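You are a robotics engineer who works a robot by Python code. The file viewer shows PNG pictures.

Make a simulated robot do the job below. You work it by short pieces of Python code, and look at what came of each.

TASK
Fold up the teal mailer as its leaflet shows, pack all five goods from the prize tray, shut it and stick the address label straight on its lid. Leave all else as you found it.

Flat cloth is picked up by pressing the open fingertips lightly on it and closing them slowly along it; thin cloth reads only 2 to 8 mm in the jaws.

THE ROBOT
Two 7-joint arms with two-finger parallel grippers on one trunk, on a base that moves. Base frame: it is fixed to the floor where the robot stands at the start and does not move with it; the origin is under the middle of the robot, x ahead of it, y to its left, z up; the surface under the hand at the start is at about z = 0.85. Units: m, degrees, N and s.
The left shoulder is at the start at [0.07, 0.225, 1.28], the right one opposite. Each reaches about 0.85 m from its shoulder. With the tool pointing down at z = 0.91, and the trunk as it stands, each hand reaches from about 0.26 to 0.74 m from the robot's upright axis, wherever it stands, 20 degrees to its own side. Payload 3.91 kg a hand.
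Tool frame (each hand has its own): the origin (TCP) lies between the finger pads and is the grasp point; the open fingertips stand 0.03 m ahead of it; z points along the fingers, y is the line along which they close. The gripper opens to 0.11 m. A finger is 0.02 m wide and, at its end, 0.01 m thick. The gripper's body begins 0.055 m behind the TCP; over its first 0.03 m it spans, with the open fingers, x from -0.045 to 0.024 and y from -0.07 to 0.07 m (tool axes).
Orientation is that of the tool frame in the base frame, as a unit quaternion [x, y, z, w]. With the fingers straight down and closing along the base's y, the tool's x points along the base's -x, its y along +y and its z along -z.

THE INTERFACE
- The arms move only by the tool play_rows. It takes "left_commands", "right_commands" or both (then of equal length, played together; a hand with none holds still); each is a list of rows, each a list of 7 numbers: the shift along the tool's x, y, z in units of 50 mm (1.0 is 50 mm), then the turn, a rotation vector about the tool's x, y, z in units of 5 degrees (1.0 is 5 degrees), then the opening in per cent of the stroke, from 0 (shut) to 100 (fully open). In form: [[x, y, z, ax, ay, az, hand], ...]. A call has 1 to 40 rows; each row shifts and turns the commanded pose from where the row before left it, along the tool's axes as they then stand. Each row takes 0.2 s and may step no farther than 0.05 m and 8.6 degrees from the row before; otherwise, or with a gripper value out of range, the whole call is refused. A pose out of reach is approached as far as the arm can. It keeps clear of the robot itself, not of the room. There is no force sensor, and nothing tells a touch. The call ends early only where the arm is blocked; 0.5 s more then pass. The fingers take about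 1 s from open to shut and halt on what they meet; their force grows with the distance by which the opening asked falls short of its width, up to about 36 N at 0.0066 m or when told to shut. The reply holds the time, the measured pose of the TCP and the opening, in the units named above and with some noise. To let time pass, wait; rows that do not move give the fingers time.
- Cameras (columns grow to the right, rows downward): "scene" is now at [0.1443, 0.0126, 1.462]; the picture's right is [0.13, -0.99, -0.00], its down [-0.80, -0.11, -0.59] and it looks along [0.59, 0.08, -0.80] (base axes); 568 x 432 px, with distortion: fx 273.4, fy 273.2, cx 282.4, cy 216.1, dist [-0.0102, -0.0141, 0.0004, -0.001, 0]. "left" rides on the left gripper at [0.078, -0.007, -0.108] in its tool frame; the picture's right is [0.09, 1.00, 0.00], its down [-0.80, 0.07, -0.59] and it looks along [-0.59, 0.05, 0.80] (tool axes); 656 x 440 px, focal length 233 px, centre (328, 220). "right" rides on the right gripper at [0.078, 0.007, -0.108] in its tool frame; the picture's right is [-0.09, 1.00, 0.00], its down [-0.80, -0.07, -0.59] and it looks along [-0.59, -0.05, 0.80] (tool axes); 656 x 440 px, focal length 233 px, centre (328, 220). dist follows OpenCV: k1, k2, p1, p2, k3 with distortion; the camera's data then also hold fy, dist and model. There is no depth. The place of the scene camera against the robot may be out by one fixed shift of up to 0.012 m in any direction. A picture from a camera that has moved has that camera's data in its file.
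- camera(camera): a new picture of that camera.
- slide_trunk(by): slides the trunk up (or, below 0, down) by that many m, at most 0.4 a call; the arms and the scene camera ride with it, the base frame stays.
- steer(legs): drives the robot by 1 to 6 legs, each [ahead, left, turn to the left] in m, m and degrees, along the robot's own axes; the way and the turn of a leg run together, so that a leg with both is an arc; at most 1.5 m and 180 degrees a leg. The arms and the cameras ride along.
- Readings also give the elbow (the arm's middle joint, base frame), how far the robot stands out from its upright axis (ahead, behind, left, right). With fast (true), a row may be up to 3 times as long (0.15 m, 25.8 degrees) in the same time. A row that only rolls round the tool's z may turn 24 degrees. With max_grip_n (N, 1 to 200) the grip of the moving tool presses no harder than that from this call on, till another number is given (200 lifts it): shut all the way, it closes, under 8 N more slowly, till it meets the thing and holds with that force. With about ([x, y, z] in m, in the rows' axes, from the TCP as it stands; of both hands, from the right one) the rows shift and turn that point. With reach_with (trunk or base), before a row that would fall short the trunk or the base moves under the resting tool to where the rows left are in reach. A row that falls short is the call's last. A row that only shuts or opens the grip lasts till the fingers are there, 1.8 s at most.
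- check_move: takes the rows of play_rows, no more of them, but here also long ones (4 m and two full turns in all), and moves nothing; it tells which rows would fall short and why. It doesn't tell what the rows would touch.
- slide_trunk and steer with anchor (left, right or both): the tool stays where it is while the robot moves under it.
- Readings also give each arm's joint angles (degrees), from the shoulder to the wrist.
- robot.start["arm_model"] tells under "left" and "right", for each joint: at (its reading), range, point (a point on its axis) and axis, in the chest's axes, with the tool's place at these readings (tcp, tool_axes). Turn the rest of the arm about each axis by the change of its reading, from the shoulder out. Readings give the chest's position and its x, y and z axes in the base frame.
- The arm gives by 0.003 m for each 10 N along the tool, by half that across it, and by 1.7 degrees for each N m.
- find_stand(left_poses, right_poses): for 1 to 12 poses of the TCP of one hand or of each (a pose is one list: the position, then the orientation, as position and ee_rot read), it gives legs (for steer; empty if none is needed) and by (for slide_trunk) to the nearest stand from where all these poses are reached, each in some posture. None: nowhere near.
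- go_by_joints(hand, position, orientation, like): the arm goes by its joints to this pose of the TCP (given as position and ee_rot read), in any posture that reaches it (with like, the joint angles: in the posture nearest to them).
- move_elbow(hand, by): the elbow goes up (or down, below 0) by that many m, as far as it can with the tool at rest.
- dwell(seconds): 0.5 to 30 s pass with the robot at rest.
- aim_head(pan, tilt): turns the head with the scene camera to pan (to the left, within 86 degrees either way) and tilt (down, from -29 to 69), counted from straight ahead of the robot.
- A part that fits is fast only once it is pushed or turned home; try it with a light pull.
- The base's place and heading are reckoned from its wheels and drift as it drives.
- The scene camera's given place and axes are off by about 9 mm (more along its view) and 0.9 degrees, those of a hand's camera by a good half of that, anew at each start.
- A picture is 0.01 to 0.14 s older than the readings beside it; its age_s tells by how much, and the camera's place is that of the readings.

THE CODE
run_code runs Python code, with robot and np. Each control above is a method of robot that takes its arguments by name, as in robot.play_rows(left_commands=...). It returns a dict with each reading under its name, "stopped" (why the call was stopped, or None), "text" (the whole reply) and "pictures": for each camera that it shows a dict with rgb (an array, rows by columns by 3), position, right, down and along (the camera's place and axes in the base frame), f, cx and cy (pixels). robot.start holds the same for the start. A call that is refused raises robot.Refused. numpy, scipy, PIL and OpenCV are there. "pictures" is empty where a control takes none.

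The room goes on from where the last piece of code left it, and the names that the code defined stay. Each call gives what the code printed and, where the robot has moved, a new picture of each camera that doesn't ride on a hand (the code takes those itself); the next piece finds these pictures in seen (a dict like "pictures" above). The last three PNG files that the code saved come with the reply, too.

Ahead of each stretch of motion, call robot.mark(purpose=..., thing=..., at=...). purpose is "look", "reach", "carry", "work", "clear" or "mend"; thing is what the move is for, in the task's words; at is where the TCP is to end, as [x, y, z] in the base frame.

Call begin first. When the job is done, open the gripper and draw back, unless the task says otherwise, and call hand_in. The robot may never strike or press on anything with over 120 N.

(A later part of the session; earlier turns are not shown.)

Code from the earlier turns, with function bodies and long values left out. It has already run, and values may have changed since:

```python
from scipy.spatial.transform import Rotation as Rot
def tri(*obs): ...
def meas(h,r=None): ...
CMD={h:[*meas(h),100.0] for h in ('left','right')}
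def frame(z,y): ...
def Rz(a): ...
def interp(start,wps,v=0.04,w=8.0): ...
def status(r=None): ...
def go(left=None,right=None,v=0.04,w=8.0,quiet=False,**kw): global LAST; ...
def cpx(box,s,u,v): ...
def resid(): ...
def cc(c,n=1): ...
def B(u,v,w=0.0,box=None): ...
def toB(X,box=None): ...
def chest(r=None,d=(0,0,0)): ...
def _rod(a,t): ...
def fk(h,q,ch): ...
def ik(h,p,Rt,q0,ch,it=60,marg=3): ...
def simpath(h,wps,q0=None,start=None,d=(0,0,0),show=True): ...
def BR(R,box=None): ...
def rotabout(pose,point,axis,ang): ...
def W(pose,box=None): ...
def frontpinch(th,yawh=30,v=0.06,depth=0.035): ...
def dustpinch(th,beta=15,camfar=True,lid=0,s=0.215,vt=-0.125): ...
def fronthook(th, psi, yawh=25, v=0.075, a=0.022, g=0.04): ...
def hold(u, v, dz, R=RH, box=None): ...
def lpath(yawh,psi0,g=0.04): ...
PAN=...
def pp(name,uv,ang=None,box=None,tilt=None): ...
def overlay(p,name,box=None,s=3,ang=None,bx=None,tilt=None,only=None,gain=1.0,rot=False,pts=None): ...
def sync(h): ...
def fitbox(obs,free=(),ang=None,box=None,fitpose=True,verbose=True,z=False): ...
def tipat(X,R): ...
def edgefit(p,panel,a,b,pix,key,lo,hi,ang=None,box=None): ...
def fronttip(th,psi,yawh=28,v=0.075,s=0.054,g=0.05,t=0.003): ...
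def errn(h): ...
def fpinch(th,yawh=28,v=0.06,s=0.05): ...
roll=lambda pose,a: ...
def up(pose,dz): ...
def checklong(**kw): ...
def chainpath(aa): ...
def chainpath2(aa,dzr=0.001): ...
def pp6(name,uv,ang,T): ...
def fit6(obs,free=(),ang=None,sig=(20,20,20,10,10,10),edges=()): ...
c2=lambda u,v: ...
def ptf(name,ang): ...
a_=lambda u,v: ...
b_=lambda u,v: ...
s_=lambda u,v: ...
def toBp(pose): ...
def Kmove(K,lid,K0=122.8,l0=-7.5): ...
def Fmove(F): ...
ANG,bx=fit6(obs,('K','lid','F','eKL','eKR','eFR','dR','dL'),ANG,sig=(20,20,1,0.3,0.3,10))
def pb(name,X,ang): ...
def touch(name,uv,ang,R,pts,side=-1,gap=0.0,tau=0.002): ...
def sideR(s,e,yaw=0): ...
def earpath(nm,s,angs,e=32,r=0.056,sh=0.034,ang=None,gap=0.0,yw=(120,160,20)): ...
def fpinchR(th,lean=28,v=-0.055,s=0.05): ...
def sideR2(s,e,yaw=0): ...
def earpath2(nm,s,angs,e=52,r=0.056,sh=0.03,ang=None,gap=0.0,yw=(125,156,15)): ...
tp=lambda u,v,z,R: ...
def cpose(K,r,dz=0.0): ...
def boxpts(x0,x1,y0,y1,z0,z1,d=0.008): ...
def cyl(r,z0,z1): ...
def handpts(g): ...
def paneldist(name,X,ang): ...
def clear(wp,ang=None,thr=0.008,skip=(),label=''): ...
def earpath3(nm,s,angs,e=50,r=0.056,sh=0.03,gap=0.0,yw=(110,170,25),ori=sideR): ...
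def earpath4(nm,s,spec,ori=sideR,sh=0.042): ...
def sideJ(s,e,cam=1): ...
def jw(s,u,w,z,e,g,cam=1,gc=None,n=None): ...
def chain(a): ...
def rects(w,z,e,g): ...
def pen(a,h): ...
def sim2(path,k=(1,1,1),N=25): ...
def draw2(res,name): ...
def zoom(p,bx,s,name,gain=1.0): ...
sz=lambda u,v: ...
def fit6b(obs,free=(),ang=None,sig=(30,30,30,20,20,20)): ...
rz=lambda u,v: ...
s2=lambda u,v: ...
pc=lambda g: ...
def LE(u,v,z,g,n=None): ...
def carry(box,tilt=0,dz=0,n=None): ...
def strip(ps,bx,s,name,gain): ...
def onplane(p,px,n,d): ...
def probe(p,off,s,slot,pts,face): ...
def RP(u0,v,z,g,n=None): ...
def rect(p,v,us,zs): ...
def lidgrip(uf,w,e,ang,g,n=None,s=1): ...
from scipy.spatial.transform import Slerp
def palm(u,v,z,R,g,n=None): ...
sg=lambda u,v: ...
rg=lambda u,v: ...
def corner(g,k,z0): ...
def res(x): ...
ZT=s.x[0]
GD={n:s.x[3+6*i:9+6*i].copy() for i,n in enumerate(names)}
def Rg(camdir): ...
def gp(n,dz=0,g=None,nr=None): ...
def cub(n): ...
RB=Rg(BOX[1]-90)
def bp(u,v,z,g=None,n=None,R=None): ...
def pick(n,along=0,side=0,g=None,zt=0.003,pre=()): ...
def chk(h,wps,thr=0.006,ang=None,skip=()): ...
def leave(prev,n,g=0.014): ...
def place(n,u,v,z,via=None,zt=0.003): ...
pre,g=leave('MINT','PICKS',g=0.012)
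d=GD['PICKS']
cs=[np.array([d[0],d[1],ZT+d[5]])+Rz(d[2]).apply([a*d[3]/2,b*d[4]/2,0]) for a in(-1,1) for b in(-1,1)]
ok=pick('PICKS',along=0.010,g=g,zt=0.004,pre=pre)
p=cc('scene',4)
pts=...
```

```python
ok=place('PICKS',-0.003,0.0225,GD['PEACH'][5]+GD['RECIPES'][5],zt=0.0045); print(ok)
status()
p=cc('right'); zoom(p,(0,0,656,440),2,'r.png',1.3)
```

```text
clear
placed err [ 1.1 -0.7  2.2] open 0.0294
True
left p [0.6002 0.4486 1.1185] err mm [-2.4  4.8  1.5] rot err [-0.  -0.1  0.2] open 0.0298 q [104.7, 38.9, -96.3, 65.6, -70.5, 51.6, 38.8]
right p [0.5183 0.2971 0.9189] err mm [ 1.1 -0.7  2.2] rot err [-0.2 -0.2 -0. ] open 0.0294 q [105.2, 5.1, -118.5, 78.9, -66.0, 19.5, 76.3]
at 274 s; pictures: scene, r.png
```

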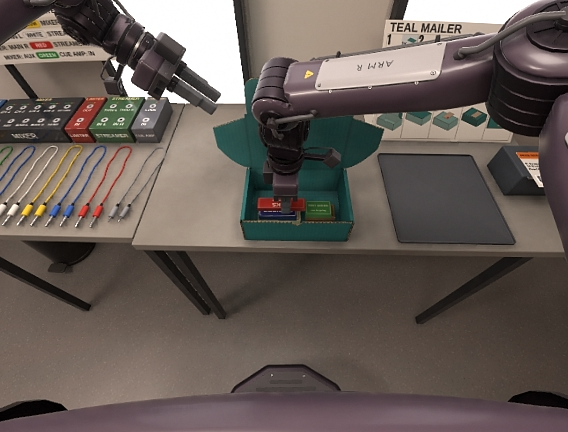

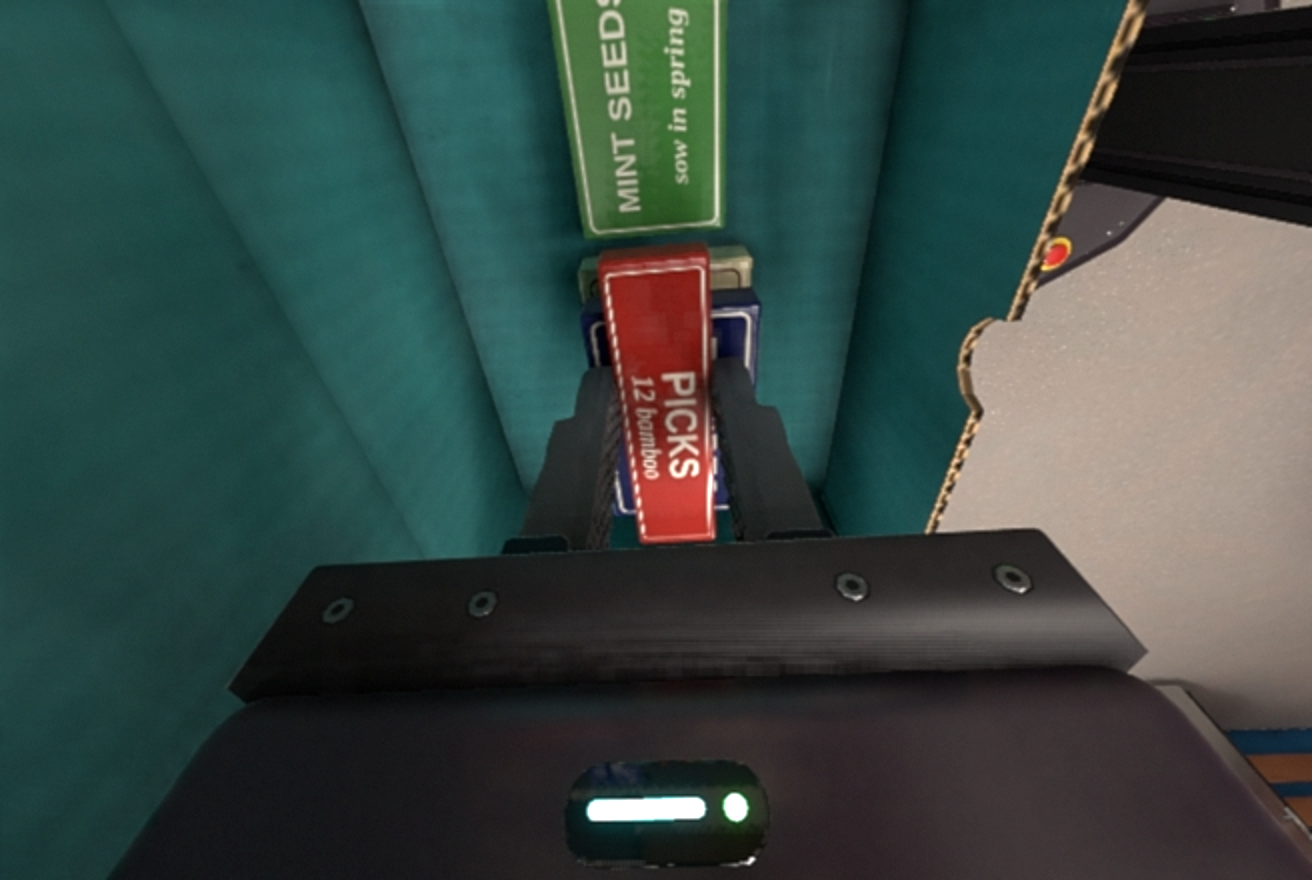

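```python
def A(**k): a=dict(ANG); a.update(k); return a
def tgrip(r,w,ang,g,n=None,e=0,dz=0):
    Rp_,_=ptf('tuck',ang); X=pb('tuck',[0.294+r,w,-0.0014],ang)+[0,0,dz]
    z=Rp_@np.array([-np.sin(np.radians(e)),-np.cos(np.radians(e)),0]); y=-Rp_[:,2]; R=frame(z,y)
    return (*W((X-R.apply([0,0,0.032]),R)),pc(g))+((n,) if n else ())
def dgrip(s,ang,g,back=0,uf=0.252,w=0.148,e=45,n=None,off=(0,0,0)):
    nm='dL' if s>0 else 'dR'; Rp_,_=ptf(nm,ang); X=pb(nm,[uf,s*w,-0.0014],ang)+np.array(off)
    z=Rp_@np.array([-np.sin(np.radians(e)),-s*np.cos(np.radians(e)),0]); x=Rp_@np.array([np.cos(np.radians(e)),-s*np.sin(np.radians(e)),0]); R=frame(z,np.cross(z,x))
    return (*W((X-R.apply([0,0,0.032+back]),R)),pc(g))+((n,) if n else ())
print('x of left now',CMD['left'][1].apply([1,0,0]),'x of tgrip',tgrip(0.046,0.089,ANG,0.02)[1].apply([1,0,0]))
wl=[tgrip(0.046,0.089,A(tuck=t),0.003) for t in (0,30,60,90,120,140)]
q,st,_=simpath('left',wl)
for t in (0,60,90,110,125,140,148):
    clear(tgrip(0.046,0.089,A(tuck=t),0.003),A(tuck=t),thr=0.012,skip=('tuck',),label='t%d'%t)
seq=[A(tuck=72,dL=d,dR=d,lid=l) for d,l in ((0,0),(30,2),(60,4),(96,6),(96,20),(96,35),(96,45))]
simpath('left',[dgrip(1,a,0.003) for a in seq],q0=q,start=st)
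for a in seq: clear(dgrip(1,a,0.003),a,thr=0.015,skip=('dL',),label=str((a['dL'],a['lid'])))
```

```text
x of left now [ 0.0039  0.6694 -0.7429] x of tgrip [-0.0436  0.0014 -0.999 ]
left [0.607 0.393 1.116] q [ 70.  41. -64.  67. -45.  61.  50.] err 0.0mm 0.0deg elbow [0.3  0.71 1.14] wrist [0.61 0.58 1.12]
left [0.584 0.394 1.111] q [ 68.  46. -67.  77. -34.  60.  28.] err 0.0mm 0.0deg elbow [0.27 0.73 1.14] wrist [0.59 0.58 1.11]
left [0.566 0.395 1.095] q [ 68.  51. -73.  82. -23.  60.   4.] err 0.0mm 0.0deg elbow [0.26 0.75 1.14] wrist [0.57 0.58 1.1 ]
left [0.559 0.395 1.072] q [ 69.  52. -81.  83. -13.  61. -22.] err 0.2mm 0.0deg elbow [0.26 0.75 1.15] wrist [0.57 0.58 1.07]
left [0.564 0.395 1.049] q [ 72.  50. -89.  80.  -3.  62. -48.] err 0.2mm 0.0deg elbow [0.26 0.75 1.15] wrist [0.57 0.58 1.05]
left [0.574 0.394 1.037] q [ 73.  48. -94.  76.   4.  64. -64.] err 0.2mm 0.0deg elbow [0.27 0.74 1.15] wrist [0.58 0.58 1.04]
t0 [0.084 0.091 0.264] []
t60 [0.043 0.091 0.243] []
t90 [0.036 0.091 0.22 ] []
t110 [0.038 0.091 0.205] ['body-dL 3']
t125 [0.043 0.091 0.194] ['body-dL 3']
t140 [0.051 0.091 0.185] ['body-dL 3', 'shanks-dL 6']
t148 [0.056 0.091 0.181] ['body-dL 3', 'tips-lid 9', 'tips-dL 9', 'shanks-dL 1']
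left [0.603 0.443 1.051] q [ 120.   34. -141.   76.  -10.   59. -103.] err 0.0mm 0.0deg elbow [0.3  0.69 1.33] wrist [0.61 0.58 1.19]
left [0.565 0.435 1.051] q [ 129.   49. -140.  105.  -18.   22.  -85.] err 0.0mm 0.0deg elbow [0.24 0.75 1.33] wrist [0.5  0.55 1.18]
left [0.535 0.412 1.048] q [ 132.   47. -136.  123.  -28.  -14.  -54.] err 0.0mm 0.0deg elbow [0.24 0.74 1.34] wrist [0.41 0.48 1.18]
left [0.521 0.372 1.045] q [ 126.   17. -122.  119.  -67.  -28.   14.] err 0.1mm 0.0deg elbow [0.31 0.6  1.38] wrist [0.38 0.36 1.17]
left [0.495 0.373 1.023] q [ 122.    5. -127.  125.  -80.  -47.   40.] err 0.0mm 0.0deg elbow [0.33 0.54 1.36] wrist [0.32 0.36 1.11]
left [0.474 0.374 0.993] q [ 125.  -20. -143.  125.  -81.  -50.   71.] err 12.8mm 7.1deg elbow [0.3  0.41 1.36] wrist [0.3  0.38 1.06]
left [0.465 0.374 0.97 ] q [ 122.  -20. -144.  123.  -81.  -52.   71.] err 27.7mm 17.1deg elbow [0.31 0.41 1.35] wrist [0.31 0.38 1.04]
(0, 0) [0.077 0.149 0.178] []
(30, 2) [0.051 0.143 0.178] []
(60, 4) [0.031 0.127 0.176] []
(96, 6) [0.021 0.099 0.174] []
(96, 20) [-0.001  0.099  0.158] []
(96, 35) [-0.019  0.099  0.135] []
(96, 45) [-0.028  0.099  0.118] []
at 274 s; pictures: none, as the robot has not moved
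```

```python
g0=0.043
preR=dgrip(-1,ANG,0.022,back=0.04)
a=toB(CMD['right'][0])
Rm=BR(Rz(-15)*frame([0,0.25,-1],[0,-1,-0.25]))
print(Rm.apply([1,0,0]),Rm.apply([0,0,1]))
sl1=Slerp([0,1],Rot.concatenate([RB,Rm])); sl2=Slerp([0,1],Rot.concatenate([Rm,preR[1]]))
def tpt(u,v,z,R,g=None,n=None): return (B(u,v,z)-R.apply([0,0,0.032]),R,None if g is None else pc(g))+((n,) if n else ())
wr=[bp(a[0],a[1],0.055,g0,1),bp(a[0]-0.002,a[1]-0.01,0.095,g0),bp(-0.01,-0.04,0.125,g0),tpt(-0.012,-0.12,0.15,sl1(0.3),g0),tpt(0.0,-0.19,0.19,Rm,0.03),tpt(0.04,-0.20,0.215,sl2(0.55),0.022),preR]
chk('right',wr,thr=0.012,skip=('base',))
q,st,_=simpath('right',wr)
seq=[A(tuck=72,dL=d,dR=d,lid=l) for d,l in ((0,0),(30,2),(60,4),(96,6),(96,20),(96,30),(96,35))]
simpath('right',[dgrip(-1,a_,0.003) for a_ in seq],q0=q,start=st)
wl=[tgrip(0.046,0.112,ANG,0.022)]
chk('left',wl,thr=0.01)
print(len(interp(CMD['right'],wr)),len(interp(CMD['left'],wl)))
```

```text
[ 0.9568 -0.2907  0.    ] [ 0.0705  0.2321 -0.9701]
clear
right [0.517 0.298 0.939] q [ 107.    5. -118.   78.  -67.   22.   75.] err 0.0mm 0.0deg elbow [0.36 0.07 1.29] wrist [0.52 0.3  1.13]
right [0.515 0.288 0.979] q [ 111.    7. -116.   81.  -71.   25.   75.] err 0.0mm 0.0deg elbow [0.35 0.06 1.32] wrist [0.51 0.29 1.17]
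right [0.508 0.236 1.009] q [ 116.   17. -116.   89.  -73.   25.   72.] err 0.0mm 0.0deg elbow [0.34 0.01 1.34] wrist [0.51 0.24 1.2 ]
right [0.502 0.154 1.034] q [ 124.   33. -121.  100.  -70.   24.   45.] err 0.0mm 0.0deg elbow [ 0.29 -0.07  1.35] wrist [0.49 0.14 1.22]
right [0.511 0.078 1.073] q [ 135.   46. -131.  100.  -64.   33.  -20.] err 0.0mm 0.0deg elbow [ 0.23 -0.13  1.36] wrist [0.5  0.03 1.26]
right [0.548 0.057 1.094] q [ 137.   54. -138.   94.  -47.   43.  -77.] err 0.0mm 0.0deg elbow [ 0.21 -0.16  1.34] wrist [ 0.52 -0.04  1.25]
right [0.595 0.074 1.079] q [ 124.   43. -141.   75.  -25.   65. -115.] err 0.0mm 0.0deg elbow [ 0.27 -0.12  1.33] wrist [ 0.6  -0.06  1.21]
right [0.591 0.102 1.051] q [ 121.   44. -139.   79.  -23.   59. -114.] err 0.0mm 0.0deg elbow [ 0.27 -0.12  1.32] wrist [ 0.59 -0.03  1.19]
right [0.554 0.112 1.051] q [ 128.   62. -135.  108.  -29.   21.  -93.] err 0.0mm 0.0deg elbow [ 0.2  -0.18  1.3 ] wrist [ 0.48 -0.    1.18]
right [0.526 0.138 1.048] q [ 130.   62. -132.  126.  -35.  -15.  -62.] err 0.0mm 0.0deg elbow [ 0.2  -0.18  1.3 ] wrist [0.4  0.07 1.18]
right [0.515 0.178 1.045] q [ 124.   28. -121.  124.  -71.  -32.   12.] err 0.1mm 0.0deg elbow [ 0.3  -0.05  1.36] wrist [0.37 0.2  1.17]
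right [0.489 0.179 1.023] q [ 124.   10. -132.  130.  -81.  -49.   44.] err 0.0mm 0.0deg elbow [0.32 0.04 1.37] wrist [0.32 0.2  1.11]
right [0.474 0.18  1.004] q [ 130.  -20. -144.  130.  -81.  -42.   77.] err 7.8mm 3.4deg elbow [0.29 0.19 1.38] wrist [0.3  0.21 1.07]
right [0.468 0.18  0.993] q [ 129.  -20. -144.  130.  -81.  -43.   77.] err 15.1mm 8.7deg elbow [0.29 0.19 1.38] wrist [0.29 0.21 1.07]
clear
29 6
at 274 s; pictures: none, as the robot has not moved
```

```python
GK=dict(uf=0.248,w=0.160,e=62)
preR=dgrip(-1,ANG,0.022,back=0.04,**GK)
sl2=Slerp([0,1],Rot.concatenate([Rm,preR[1]]))
wr=[bp(a[0],a[1],0.055,g0,1),bp(a[0]-0.002,a[1]-0.01,0.095,g0),bp(-0.01,-0.04,0.125,g0),tpt(-0.012,-0.12,0.15,sl1(0.3),g0),tpt(-0.004,-0.185,0.19,Rm,0.03),tpt(0.035,-0.195,0.215,sl2(0.55),0.022),preR]
chk('right',wr,thr=0.012,skip=('base',))
q,st,_=simpath('right',wr,show=False)
seq=[A(tuck=70,dL=d,dR=d,lid=l) for d,l in ((0,0),(30,2),(60,4),(96,6),(96,20),(96,30),(96,35))]
simpath('right',[dgrip(-1,a_,0.003,**GK) for a_ in seq],q0=q,start=st)
q,st,_=simpath('left',[tgrip(0.046,0.089,A(tuck=t),0.003) for t in (0,60,120,80)],show=False)
simpath('left',[dgrip(1,a_,0.003,**GK) for a_ in seq],q0=q,start=st)
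for a_ in seq: clear(dgrip(1,a_,0.003,**GK),a_,thr=0.02,skip=('dL',),label=str((a_['dL'],a_['lid'])))
print([ (j['range']) for j in robot.start['arm_model']['right']['joints']] if 'joints' in robot.start['arm_model']['right'] else robot.start['arm_model']['right'])
```

```text
clear
right [0.591 0.098 1.053] q [ 126.   35. -141.   78.  -40.   54. -121.] err 0.0mm 0.0deg elbow [ 0.28 -0.08  1.35] wrist [0.59 0.01 1.22]
right [0.552 0.109 1.052] q [ 131.   50. -133.  103.  -44.   25.  -90.] err 0.0mm 0.0deg elbow [ 0.23 -0.14  1.34] wrist [0.5  0.03 1.22]
right [0.522 0.136 1.049] q [ 132.   50. -128.  118.  -50.    1.  -52.] err 0.0mm 0.0deg elbow [ 0.23 -0.14  1.34] wrist [0.43 0.09 1.21]
right [0.51  0.179 1.046] q [ 128.   30. -121.  118.  -66.   -9.    2.] err 0.0mm 0.0deg elbow [ 0.29 -0.06  1.37] wrist [0.41 0.19 1.21]
right [0.484 0.18  1.023] q [ 127.   26. -125.  129.  -68.  -31.   18.] err 0.1mm 0.0deg elbow [ 0.3  -0.04  1.37] wrist [0.35 0.19 1.15]
right [0.469 0.18  1.003] q [ 122.   16. -129.  132.  -77.  -46.   38.] err 0.1mm 0.0deg elbow [0.32 0.01 1.36] wrist [0.31 0.19 1.11]
right [0.463 0.18  0.992] q [ 122.    3. -136.  132.  -81.  -49.   55.] err 0.0mm 0.0deg elbow [0.33 0.08 1.36] wrist [0.3  0.2  1.08]
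left [0.603 0.448 1.053] q [ 125.   25. -144.   76.  -27.   56. -110.] err 0.0mm 0.0deg elbow [0.3  0.64 1.36] wrist [0.61 0.54 1.22]
left [0.563 0.439 1.052] q [ 131.   38. -136.  100.  -35.   27.  -83.] err 0.0mm 0.0deg elbow [0.26 0.7  1.36] wrist [0.52 0.52 1.22]
left [0.531 0.414 1.049] q [ 133.   38. -131.  114.  -43.    4.  -47.] err 0.0mm 0.0deg elbow [0.26 0.7  1.37] wrist [0.45 0.46 1.21]
left [0.517 0.372 1.046] q [ 130.   19. -122.  113.  -62.   -5.    4.] err 0.0mm 0.0deg elbow [0.3  0.61 1.39] wrist [0.41 0.37 1.21]
left [0.49  0.373 1.023] q [ 128.   15. -125.  124.  -64.  -27.   20.] err 0.1mm 0.0deg elbow [0.3  0.59 1.39] wrist [0.35 0.37 1.15]
left [0.476 0.373 1.003] q [ 124.    6. -129.  128.  -71.  -42.   37.] err 0.1mm 0.0deg elbow [0.32 0.54 1.37] wrist [0.32 0.37 1.11]
left [0.469 0.373 0.992] q [ 121.   -1. -131.  127.  -79.  -47.   50.] err 0.0mm 0.0deg elbow [0.33 0.51 1.36] wrist [0.3  0.37 1.08]
(0, 0) [0.077 0.161 0.174] []
(30, 2) [0.045 0.153 0.174] []
(60, 4) [0.021 0.132 0.172] []
(96, 6) [0.01  0.098 0.169] ['body-tuck 17', 'shanks-tuck 10']
(96, 20) [-0.01   0.098  0.151] ['body-tuck 17', 'shanks-tuck 10']
(96, 30) [-0.022  0.098  0.135] ['body-tuck 17', 'shanks-tuck 10']
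(96, 35) [-0.027  0.098  0.126] ['body-tuck 17', 'shanks-tuck 10']
{'at': [107.63, 29.29, -103.66, 95.11, -83.76, 14.65, 154.81], 'range': [[-66.0, 170.0], [-23.0, 147.0], [-147.0, 147.0], [2.0, 144.0], [-84.0, 84.0], [-115.0, 115.0], [-172.0, 172.0]], 'point': [[0.0643, -0.1557, 0.0004], [0.0643, -0.2257, 0.0004], [0.139, -0.2697, 0.0244], [0.3238, -0.3556, 0.0791], [0.4693, -0.1108, 0.0552], [0.487, -0.1189, -0.0172], [0.4874, -0.1189, -0.0722]], 'axis': [[0.0, -1.0, -0.0005], [0.3071, 0.0005, -0.9517], [0.83, -0.4894, 0.2676], [-0.1884, 0.2054, 0.9604], [0.8734, -0.412, 0.2595], [0.4259, 0.9048, 0.0032], [0.0075, 0.0, -1.0]], 'slides': [False, False, False, False, False, False, False], 'tcp': [0.4884, -0.1189, -0.2072], 'tool_axes': [[-1.0, 0.0003, -0.0075], [0.0003, 1.0, 0.0], [0.0075, 0.0, -1.0]]}
at 274 s; pictures: none, as the robot has not moved
```

```python
robot.mark(purpose='clear',thing='picks carton',at=list(B(a[0],a[1],0.13)))
go(right=[(None,None,pc(g0),1)],quiet=True)
robot.mark(purpose='reach',thing="lid's tuck flap and dust flap",at=list(preR[0]))
sync('left')
ok=go(right=wr,left=[tgrip(0.046,0.110,ANG,0.020,n=14)],w=8.5)
pL=cc('left',2); pR=cc('right',2); pS=cc('scene',2)
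only=['K','lid','tuck','dL','dR']
overlay(pL,'l.png',s=2,only=only,gain=1.3); overlay(pR,'r.png',s=2,only=only,gain=1.3); overlay(pS,'o.png',bx=(150,20,450,260),s=4,only=only,gain=1.3)
```

```text
left p [0.6075 0.4124 1.1147] err mm [-0.2 -2.  -1.7] rot err [-0.   0.  -0.2] open 0.0195 q [69.8, 42.7, -63.0, 67.4, -47.3, 62.9, 47.9]
right p [0.597  0.0792 1.0856] err mm [ 1.6  0.4 -2.4] rot err [-0.4 -0.   0. ] open 0.0223 q [123.4, 36.4, -129.3, 71.1, -62.2, 54.3, -135.9]
at 281 s; pictures: scene, l.png, r.png, o.png
```

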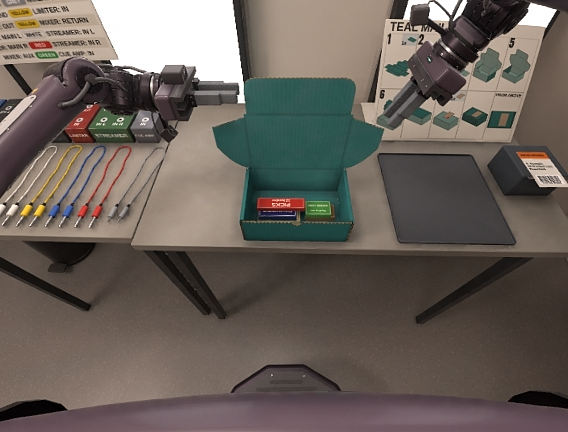

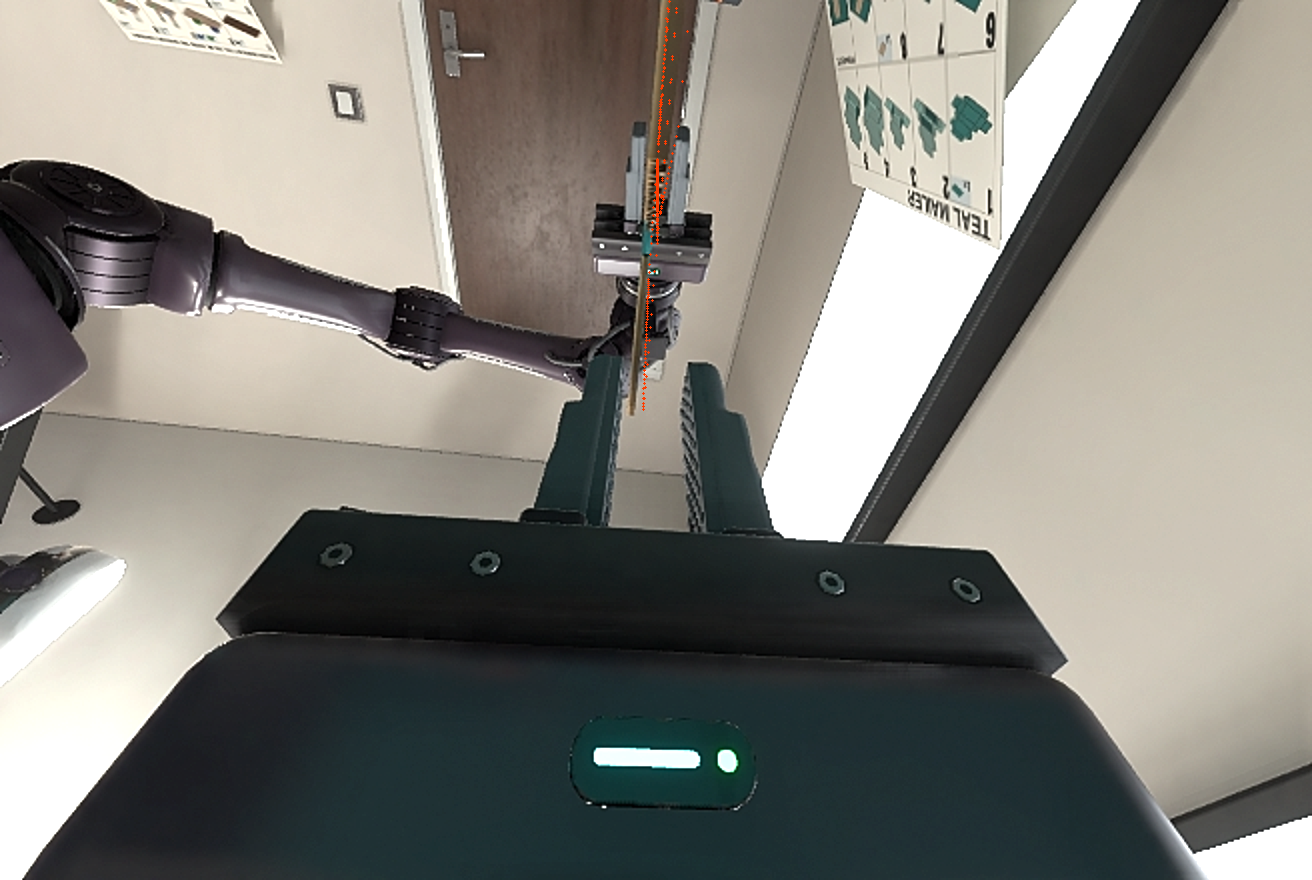

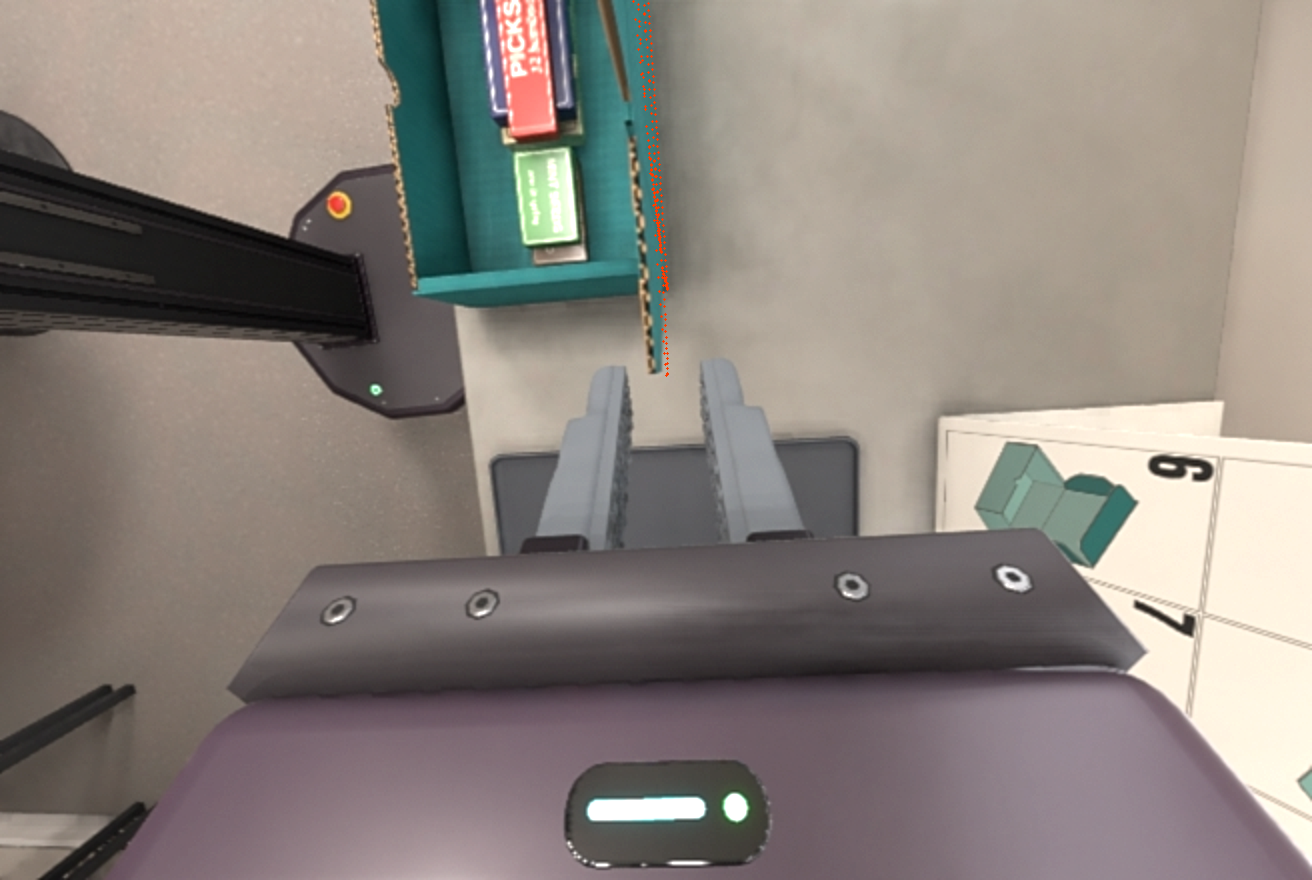

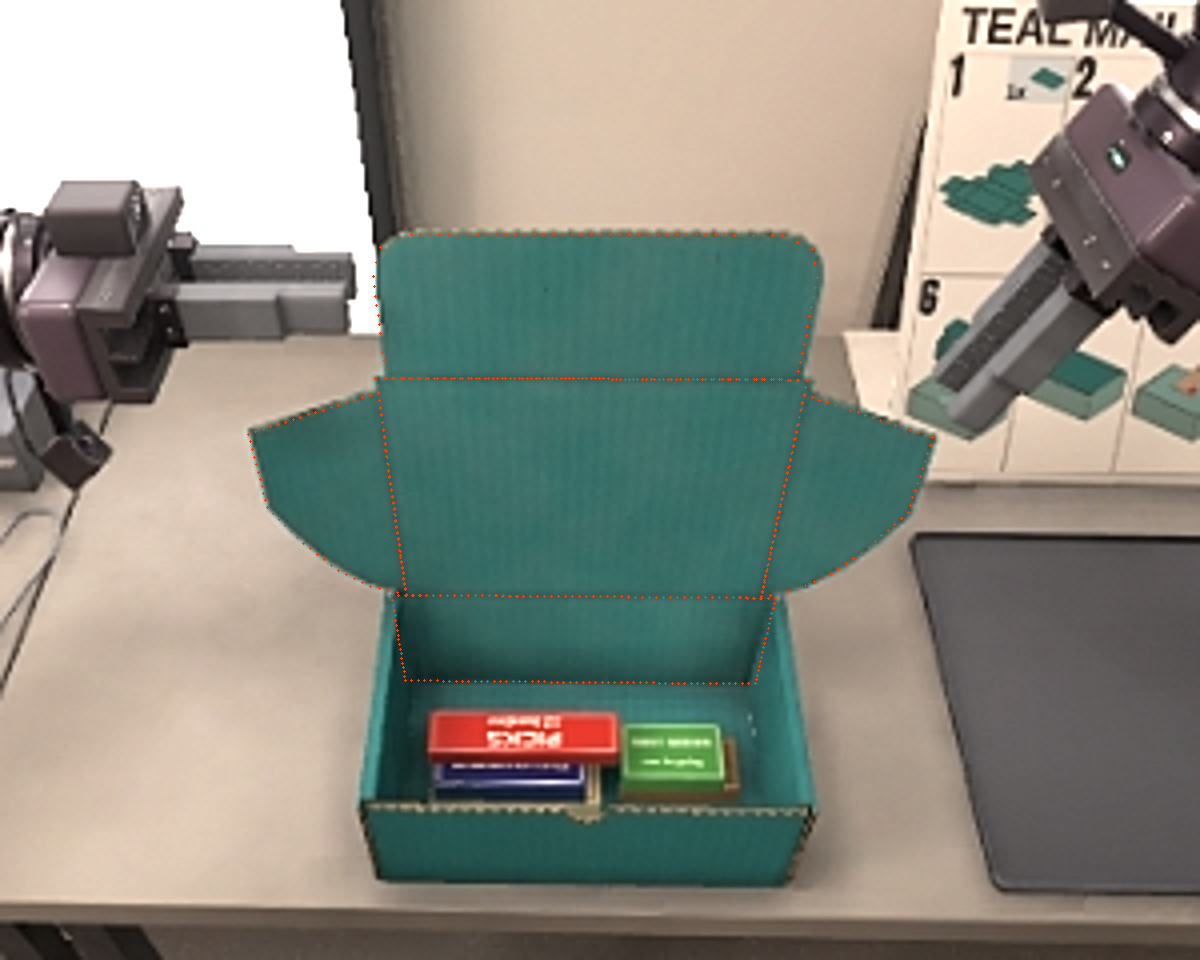

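```python
a2=A(lid=0.2)
overlay(pL,'l.png',s=6,bx=(280,20,380,220),only=only,gain=1.3,ang=a2,pts=[pp('lid',[(0.294,0.104,-0.0014)],a2)[0],pp('dL',[(0.262,0.173,-0.0014)],a2)[0],pp('dL',[(0.286,0.104,-0.0014)],a2)[0]])
overlay(pR,'r.png',s=6,bx=(180,0,380,200),only=only+['F','sR'],gain=1.3,ang=a2,pts=[pp('lid',[(0.294,-0.104,-0.0014)],a2)[0],pp('dR',[(0.262,-0.173,-0.0014)],a2)[0],pp('dR',[(0.286,-0.104,-0.0014)],a2)[0]])
zoom(pL,(280,20,380,220),6,'l2.png',1.4)
```

```text
at 281 s; pictures: l.png, r.png, l2.png
```

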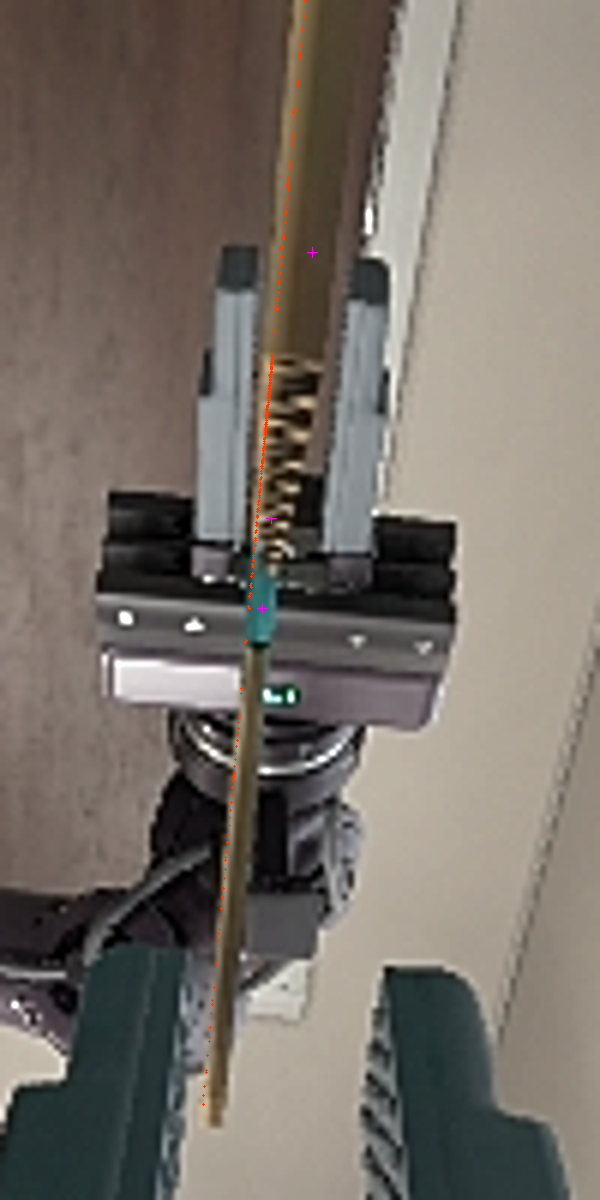

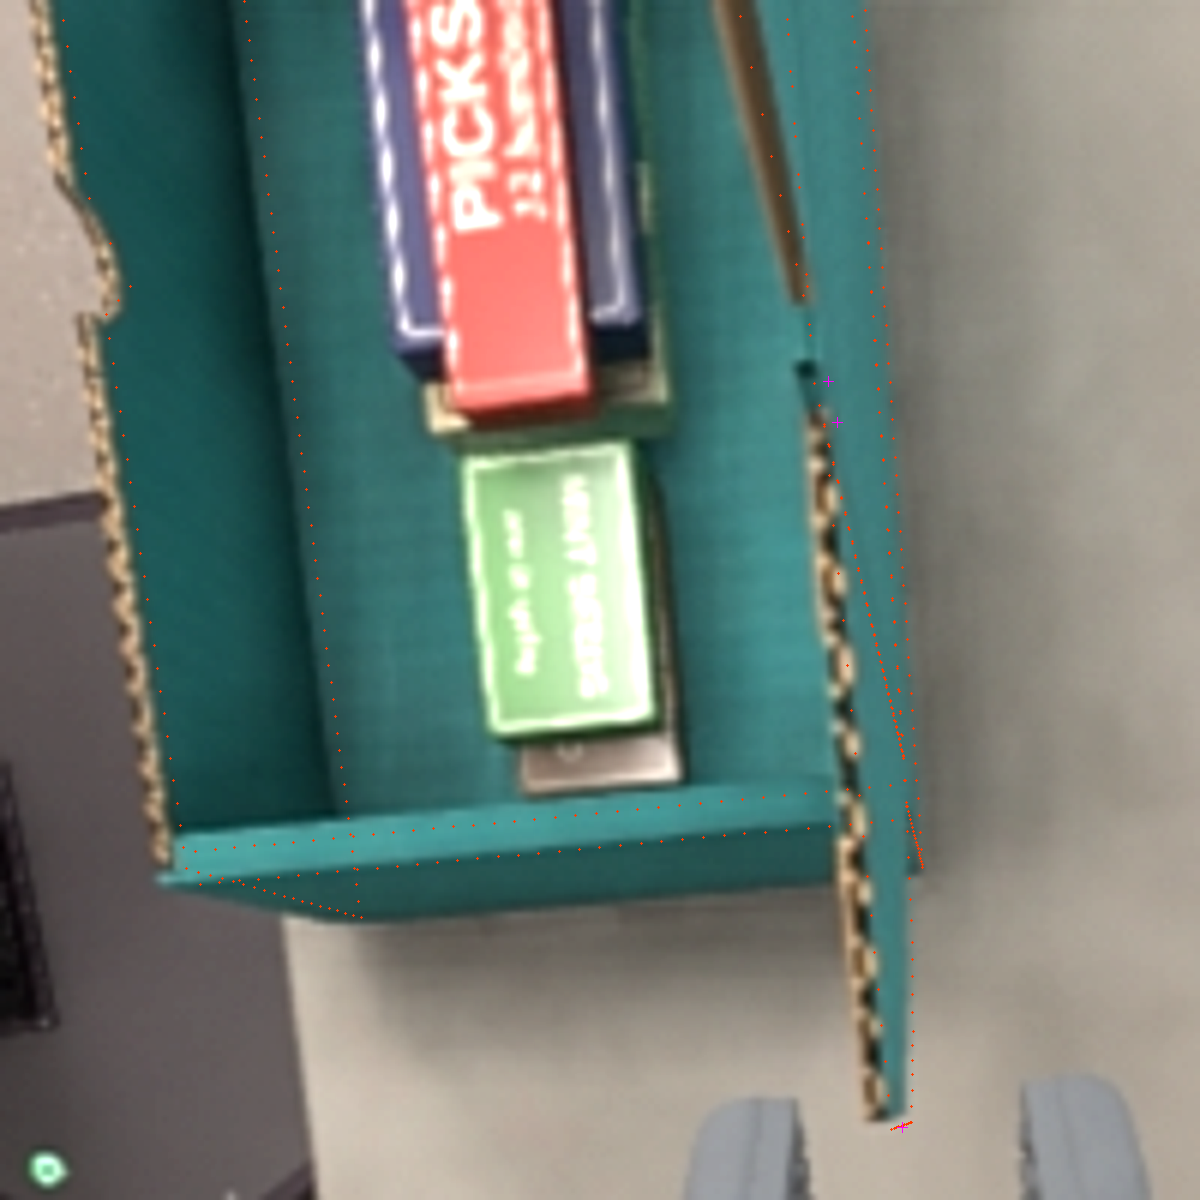

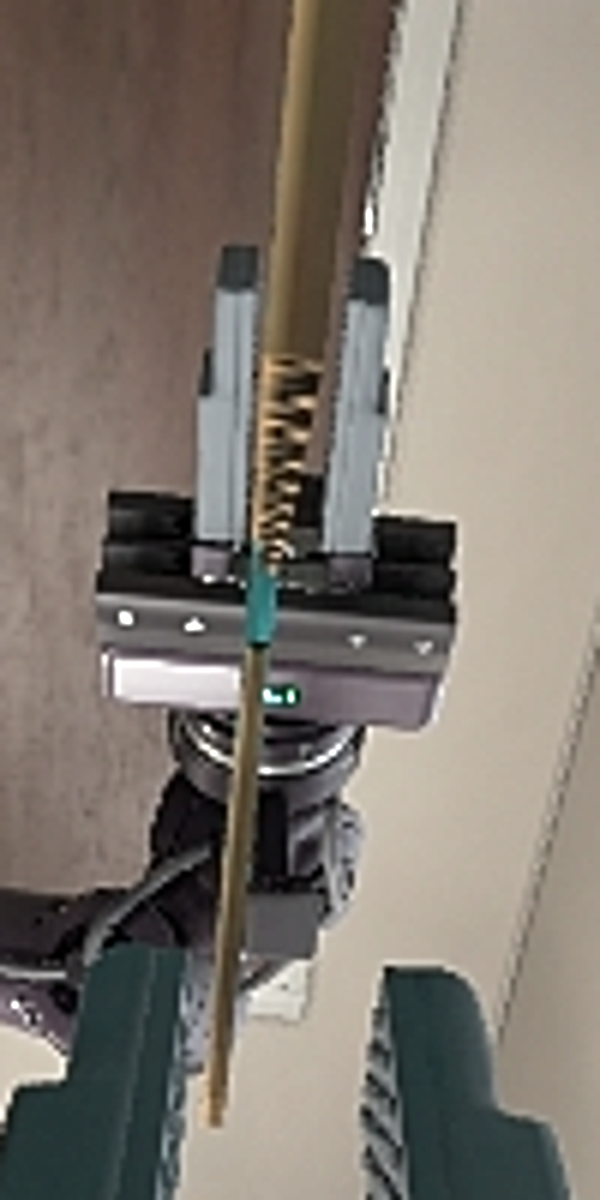

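```python
pS=cc('scene',6)
zoom(pS,(205,70,265,170),12,'a.png',1.4); zoom(pS,(335,70,395,170),12,'b.png',1.4)
```

```text
at 281 s; pictures: a.png, b.png
```

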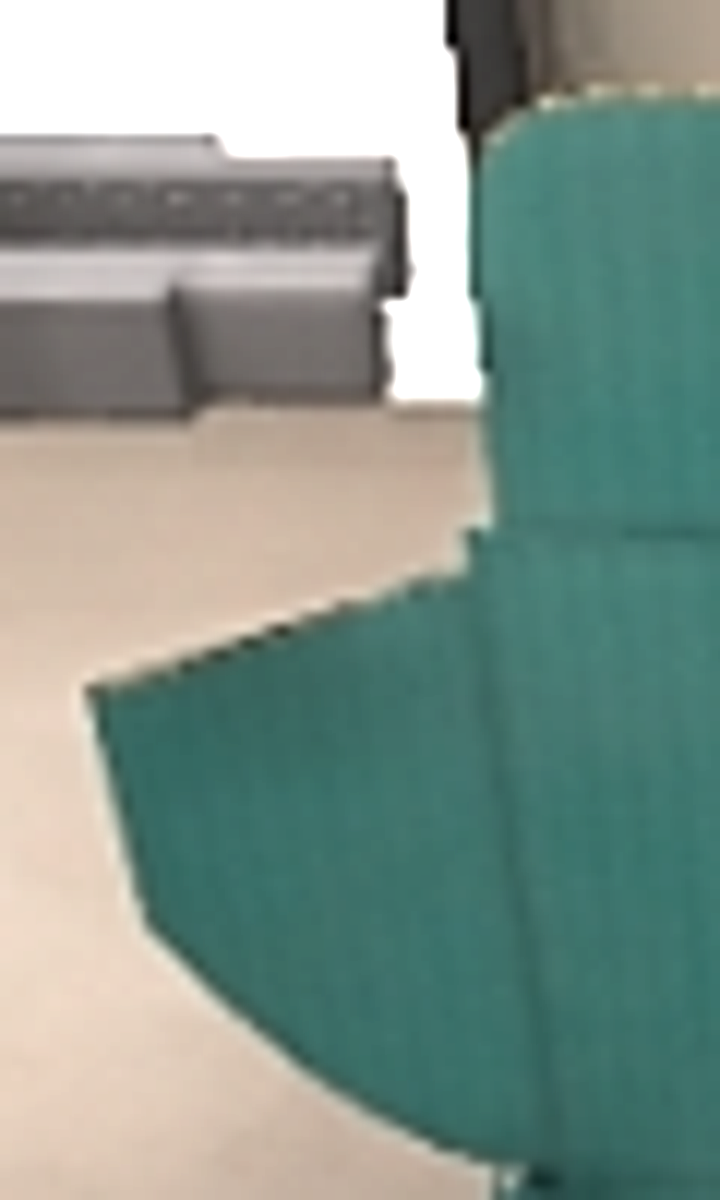

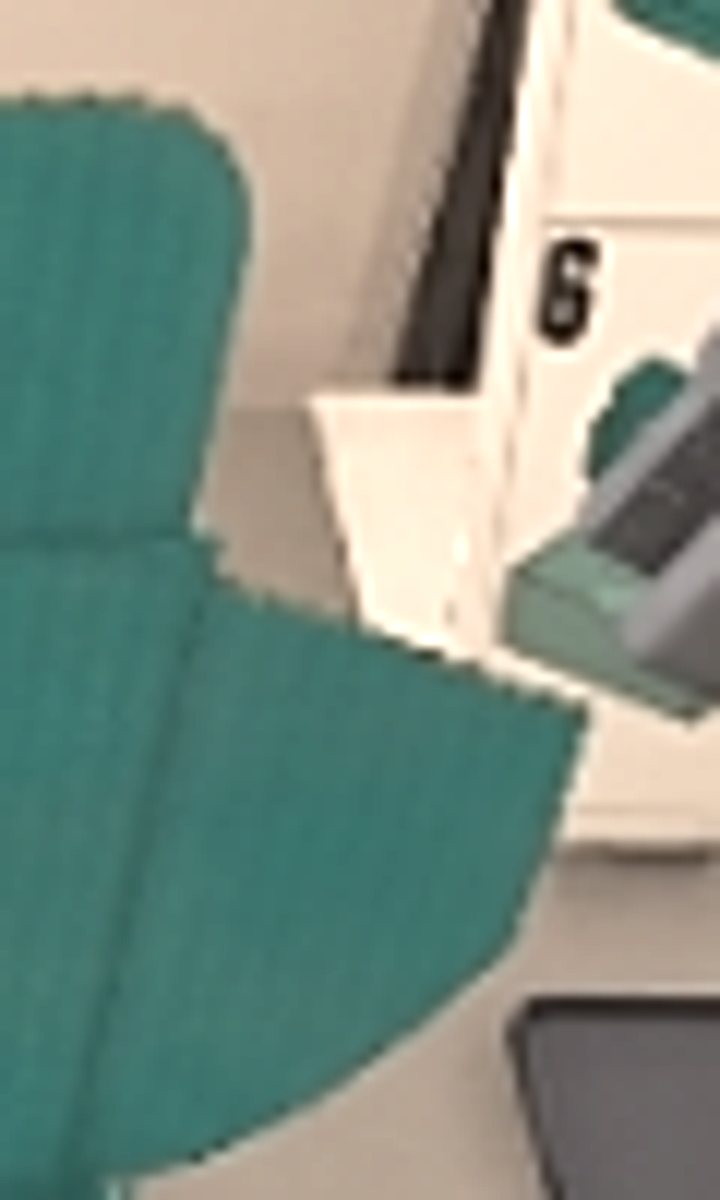

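```python
pL=cc('left',8); pR=cc('right',8)
bl=(280,20); br=(180,0); sa=(205,70); sb=(335,70)
for nm,o in {'lidL':((pL,*cpx(bl,6,260,645)),(pS,*cpx(sa,12,463,526))),'dL':((pL,*cpx(bl,6,298,360)),(pS,*cpx(sa,12,84,686))),
 'lidR':((pR,*cpx(br,6,806,376)),(pS,*cpx(sb,12,222,538))),'dR':((pR,*cpx(br,6,876,1120)),(pS,*cpx(sb,12,590,708)))}.items():
    X,r=tri(*o); print(nm,np.round(toB(X),4),np.round(r,4))
for n,uv in (('lid',(0.294,0.104,-0.0014)),('dL',(0.262,0.173,-0.0014))): print(np.round(pb(n,uv,a2),4))
for h,p in (('left',pL),('right',pR)):
    ms=np.array([meas(h,robot.camera(camera=h))[0] if (h+'_position') in robot.camera(camera=h) else CMD[h][0] for i in range(6)]); print(h,np.round((ms-CMD[h][0])*1000,1).tolist())
# fingertip check of left hand in the scene picture
P_,R_=CMD['left'][:2]
pts=[P_+R_.apply([x,y,0.032]) for x in(-0.01,0.01) for y in(-0.02,-0.01,0.01,0.02)]
overlay(pS,'o.png',s=12,bx=(205,70,265,130),only=['lid','tuck','dL'],ang=a2,pts=pts,gain=1.3)
```

```text
lidL [0.0774 0.104  0.222 ] [0. 0.]
dL [0.0769 0.1719 0.1909] [0.0002 0.0002]
lidR [ 0.0755 -0.1055  0.2225] [0.0004 0.0004]
dR [ 0.074  -0.1722  0.1915] [0.0005 0.0005]
[0.0773 0.104  0.2186]
[0.0769 0.173  0.1866]
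left [[0.0, 0.0, 0.0], [0.0, 0.0, 0.0], [0.0, 0.0, 0.0], [0.0, 0.0, 0.0], [0.0, 0.0, 0.0], [0.0, 0.0, 0.0]]
right [[0.0, 0.0, 0.0], [0.0, 0.0, 0.0], [0.0, 0.0, 0.0], [0.0, 0.0, 0.0], [0.0, 0.0, 0.0], [0.0, 0.0, 0.0]]
at 281 s; pictures: o.png
```

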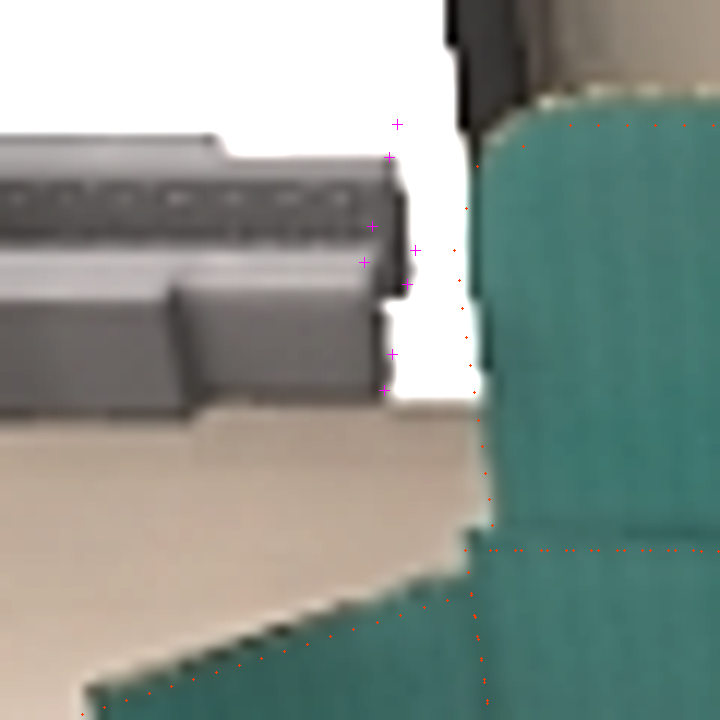

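```python
HT=0.2974
PAN['K']=('base',(0.074,0),(0,-1),[(0.074,-0.1125),(0.152,-0.1125),(0.152,0.1125),(0.074,0.1125)])
PAN['lid']=('K',(0.152,0),(0,-1),[(0.152,-0.104),(HT,-0.104),(HT,0.104),(0.152,0.104)])
PAN['tuck']=('lid',(HT,0),(0,-1),[(u+0.0034,v*0.985) for u,v in [(0.294,-0.099),(0.345,-0.099),(0.358,-0.094),(0.364,-0.08),(0.364,0.08),(0.358,0.094),(0.345,0.099),(0.294,0.099)]])
dd=[(0.154,0.104),(0.160,0.124),(0.173,0.141),(0.193,0.158),(0.218,0.172),(0.266,0.172),(0.290,0.104)]
PAN['dL']=('lid',(0,0.104),(1,0),dd); PAN['dR']=('lid',(0,-0.104),(-1,0),[(u,-v) for u,v in dd])
ANG['lid']=0.5
def tgrip(r,w,ang,g,n=None,e=0,dz=0):
    Rp_,_=ptf('tuck',ang); X=pb('tuck',[HT+r,w,-0.0014],ang)+[0,0,dz]
    z=Rp_@np.array([-np.sin(np.radians(e)),-np.cos(np.radians(e)),0]); y=-Rp_[:,2]; R=frame(z,y)
    return (*W((X-R.apply([0,0,0.032]),R)),pc(g))+((n,) if n else ())
overlay(pS,'o.png',bx=(200,60,400,250),s=6,only=['K','lid','tuck','dL','dR'],gain=1.3)
sync('left')
t0=tgrip(0.043,0.0885,A(lid=0.2),0.02,dz=0.0015)
robot.mark(purpose='reach',thing='tuck flap',at=list(t0[0]))
go(left=[t0[:3]+(2,),(None,None,0,1)],max_grip_n=12)
pL=cc('left',3); overlay(pL,'l.png',s=2,only=only,gain=1.3)
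pS=cc('scene',3); zoom(pS,(160,60,300,170),8,'s.png',1.3)
```

```text
left p [0.6018 0.3929 1.1191] err mm [ 0.4 -0.1  0.6] rot err [0.1 0.3 0.2] open 0.0017 q [67.4, 42.4, -59.7, 71.5, -46.0, 58.7, 48.9]
right p [0.5971 0.079  1.0855] err mm [ 1.7  0.2 -2.5] rot err [-0.4 -0.   0. ] open 0.0223 q [123.4, 36.4, -129.3, 71.1, -62.2, 54.3, -135.9]
at 283 s; pictures: scene, o.png, l.png, s.png
```

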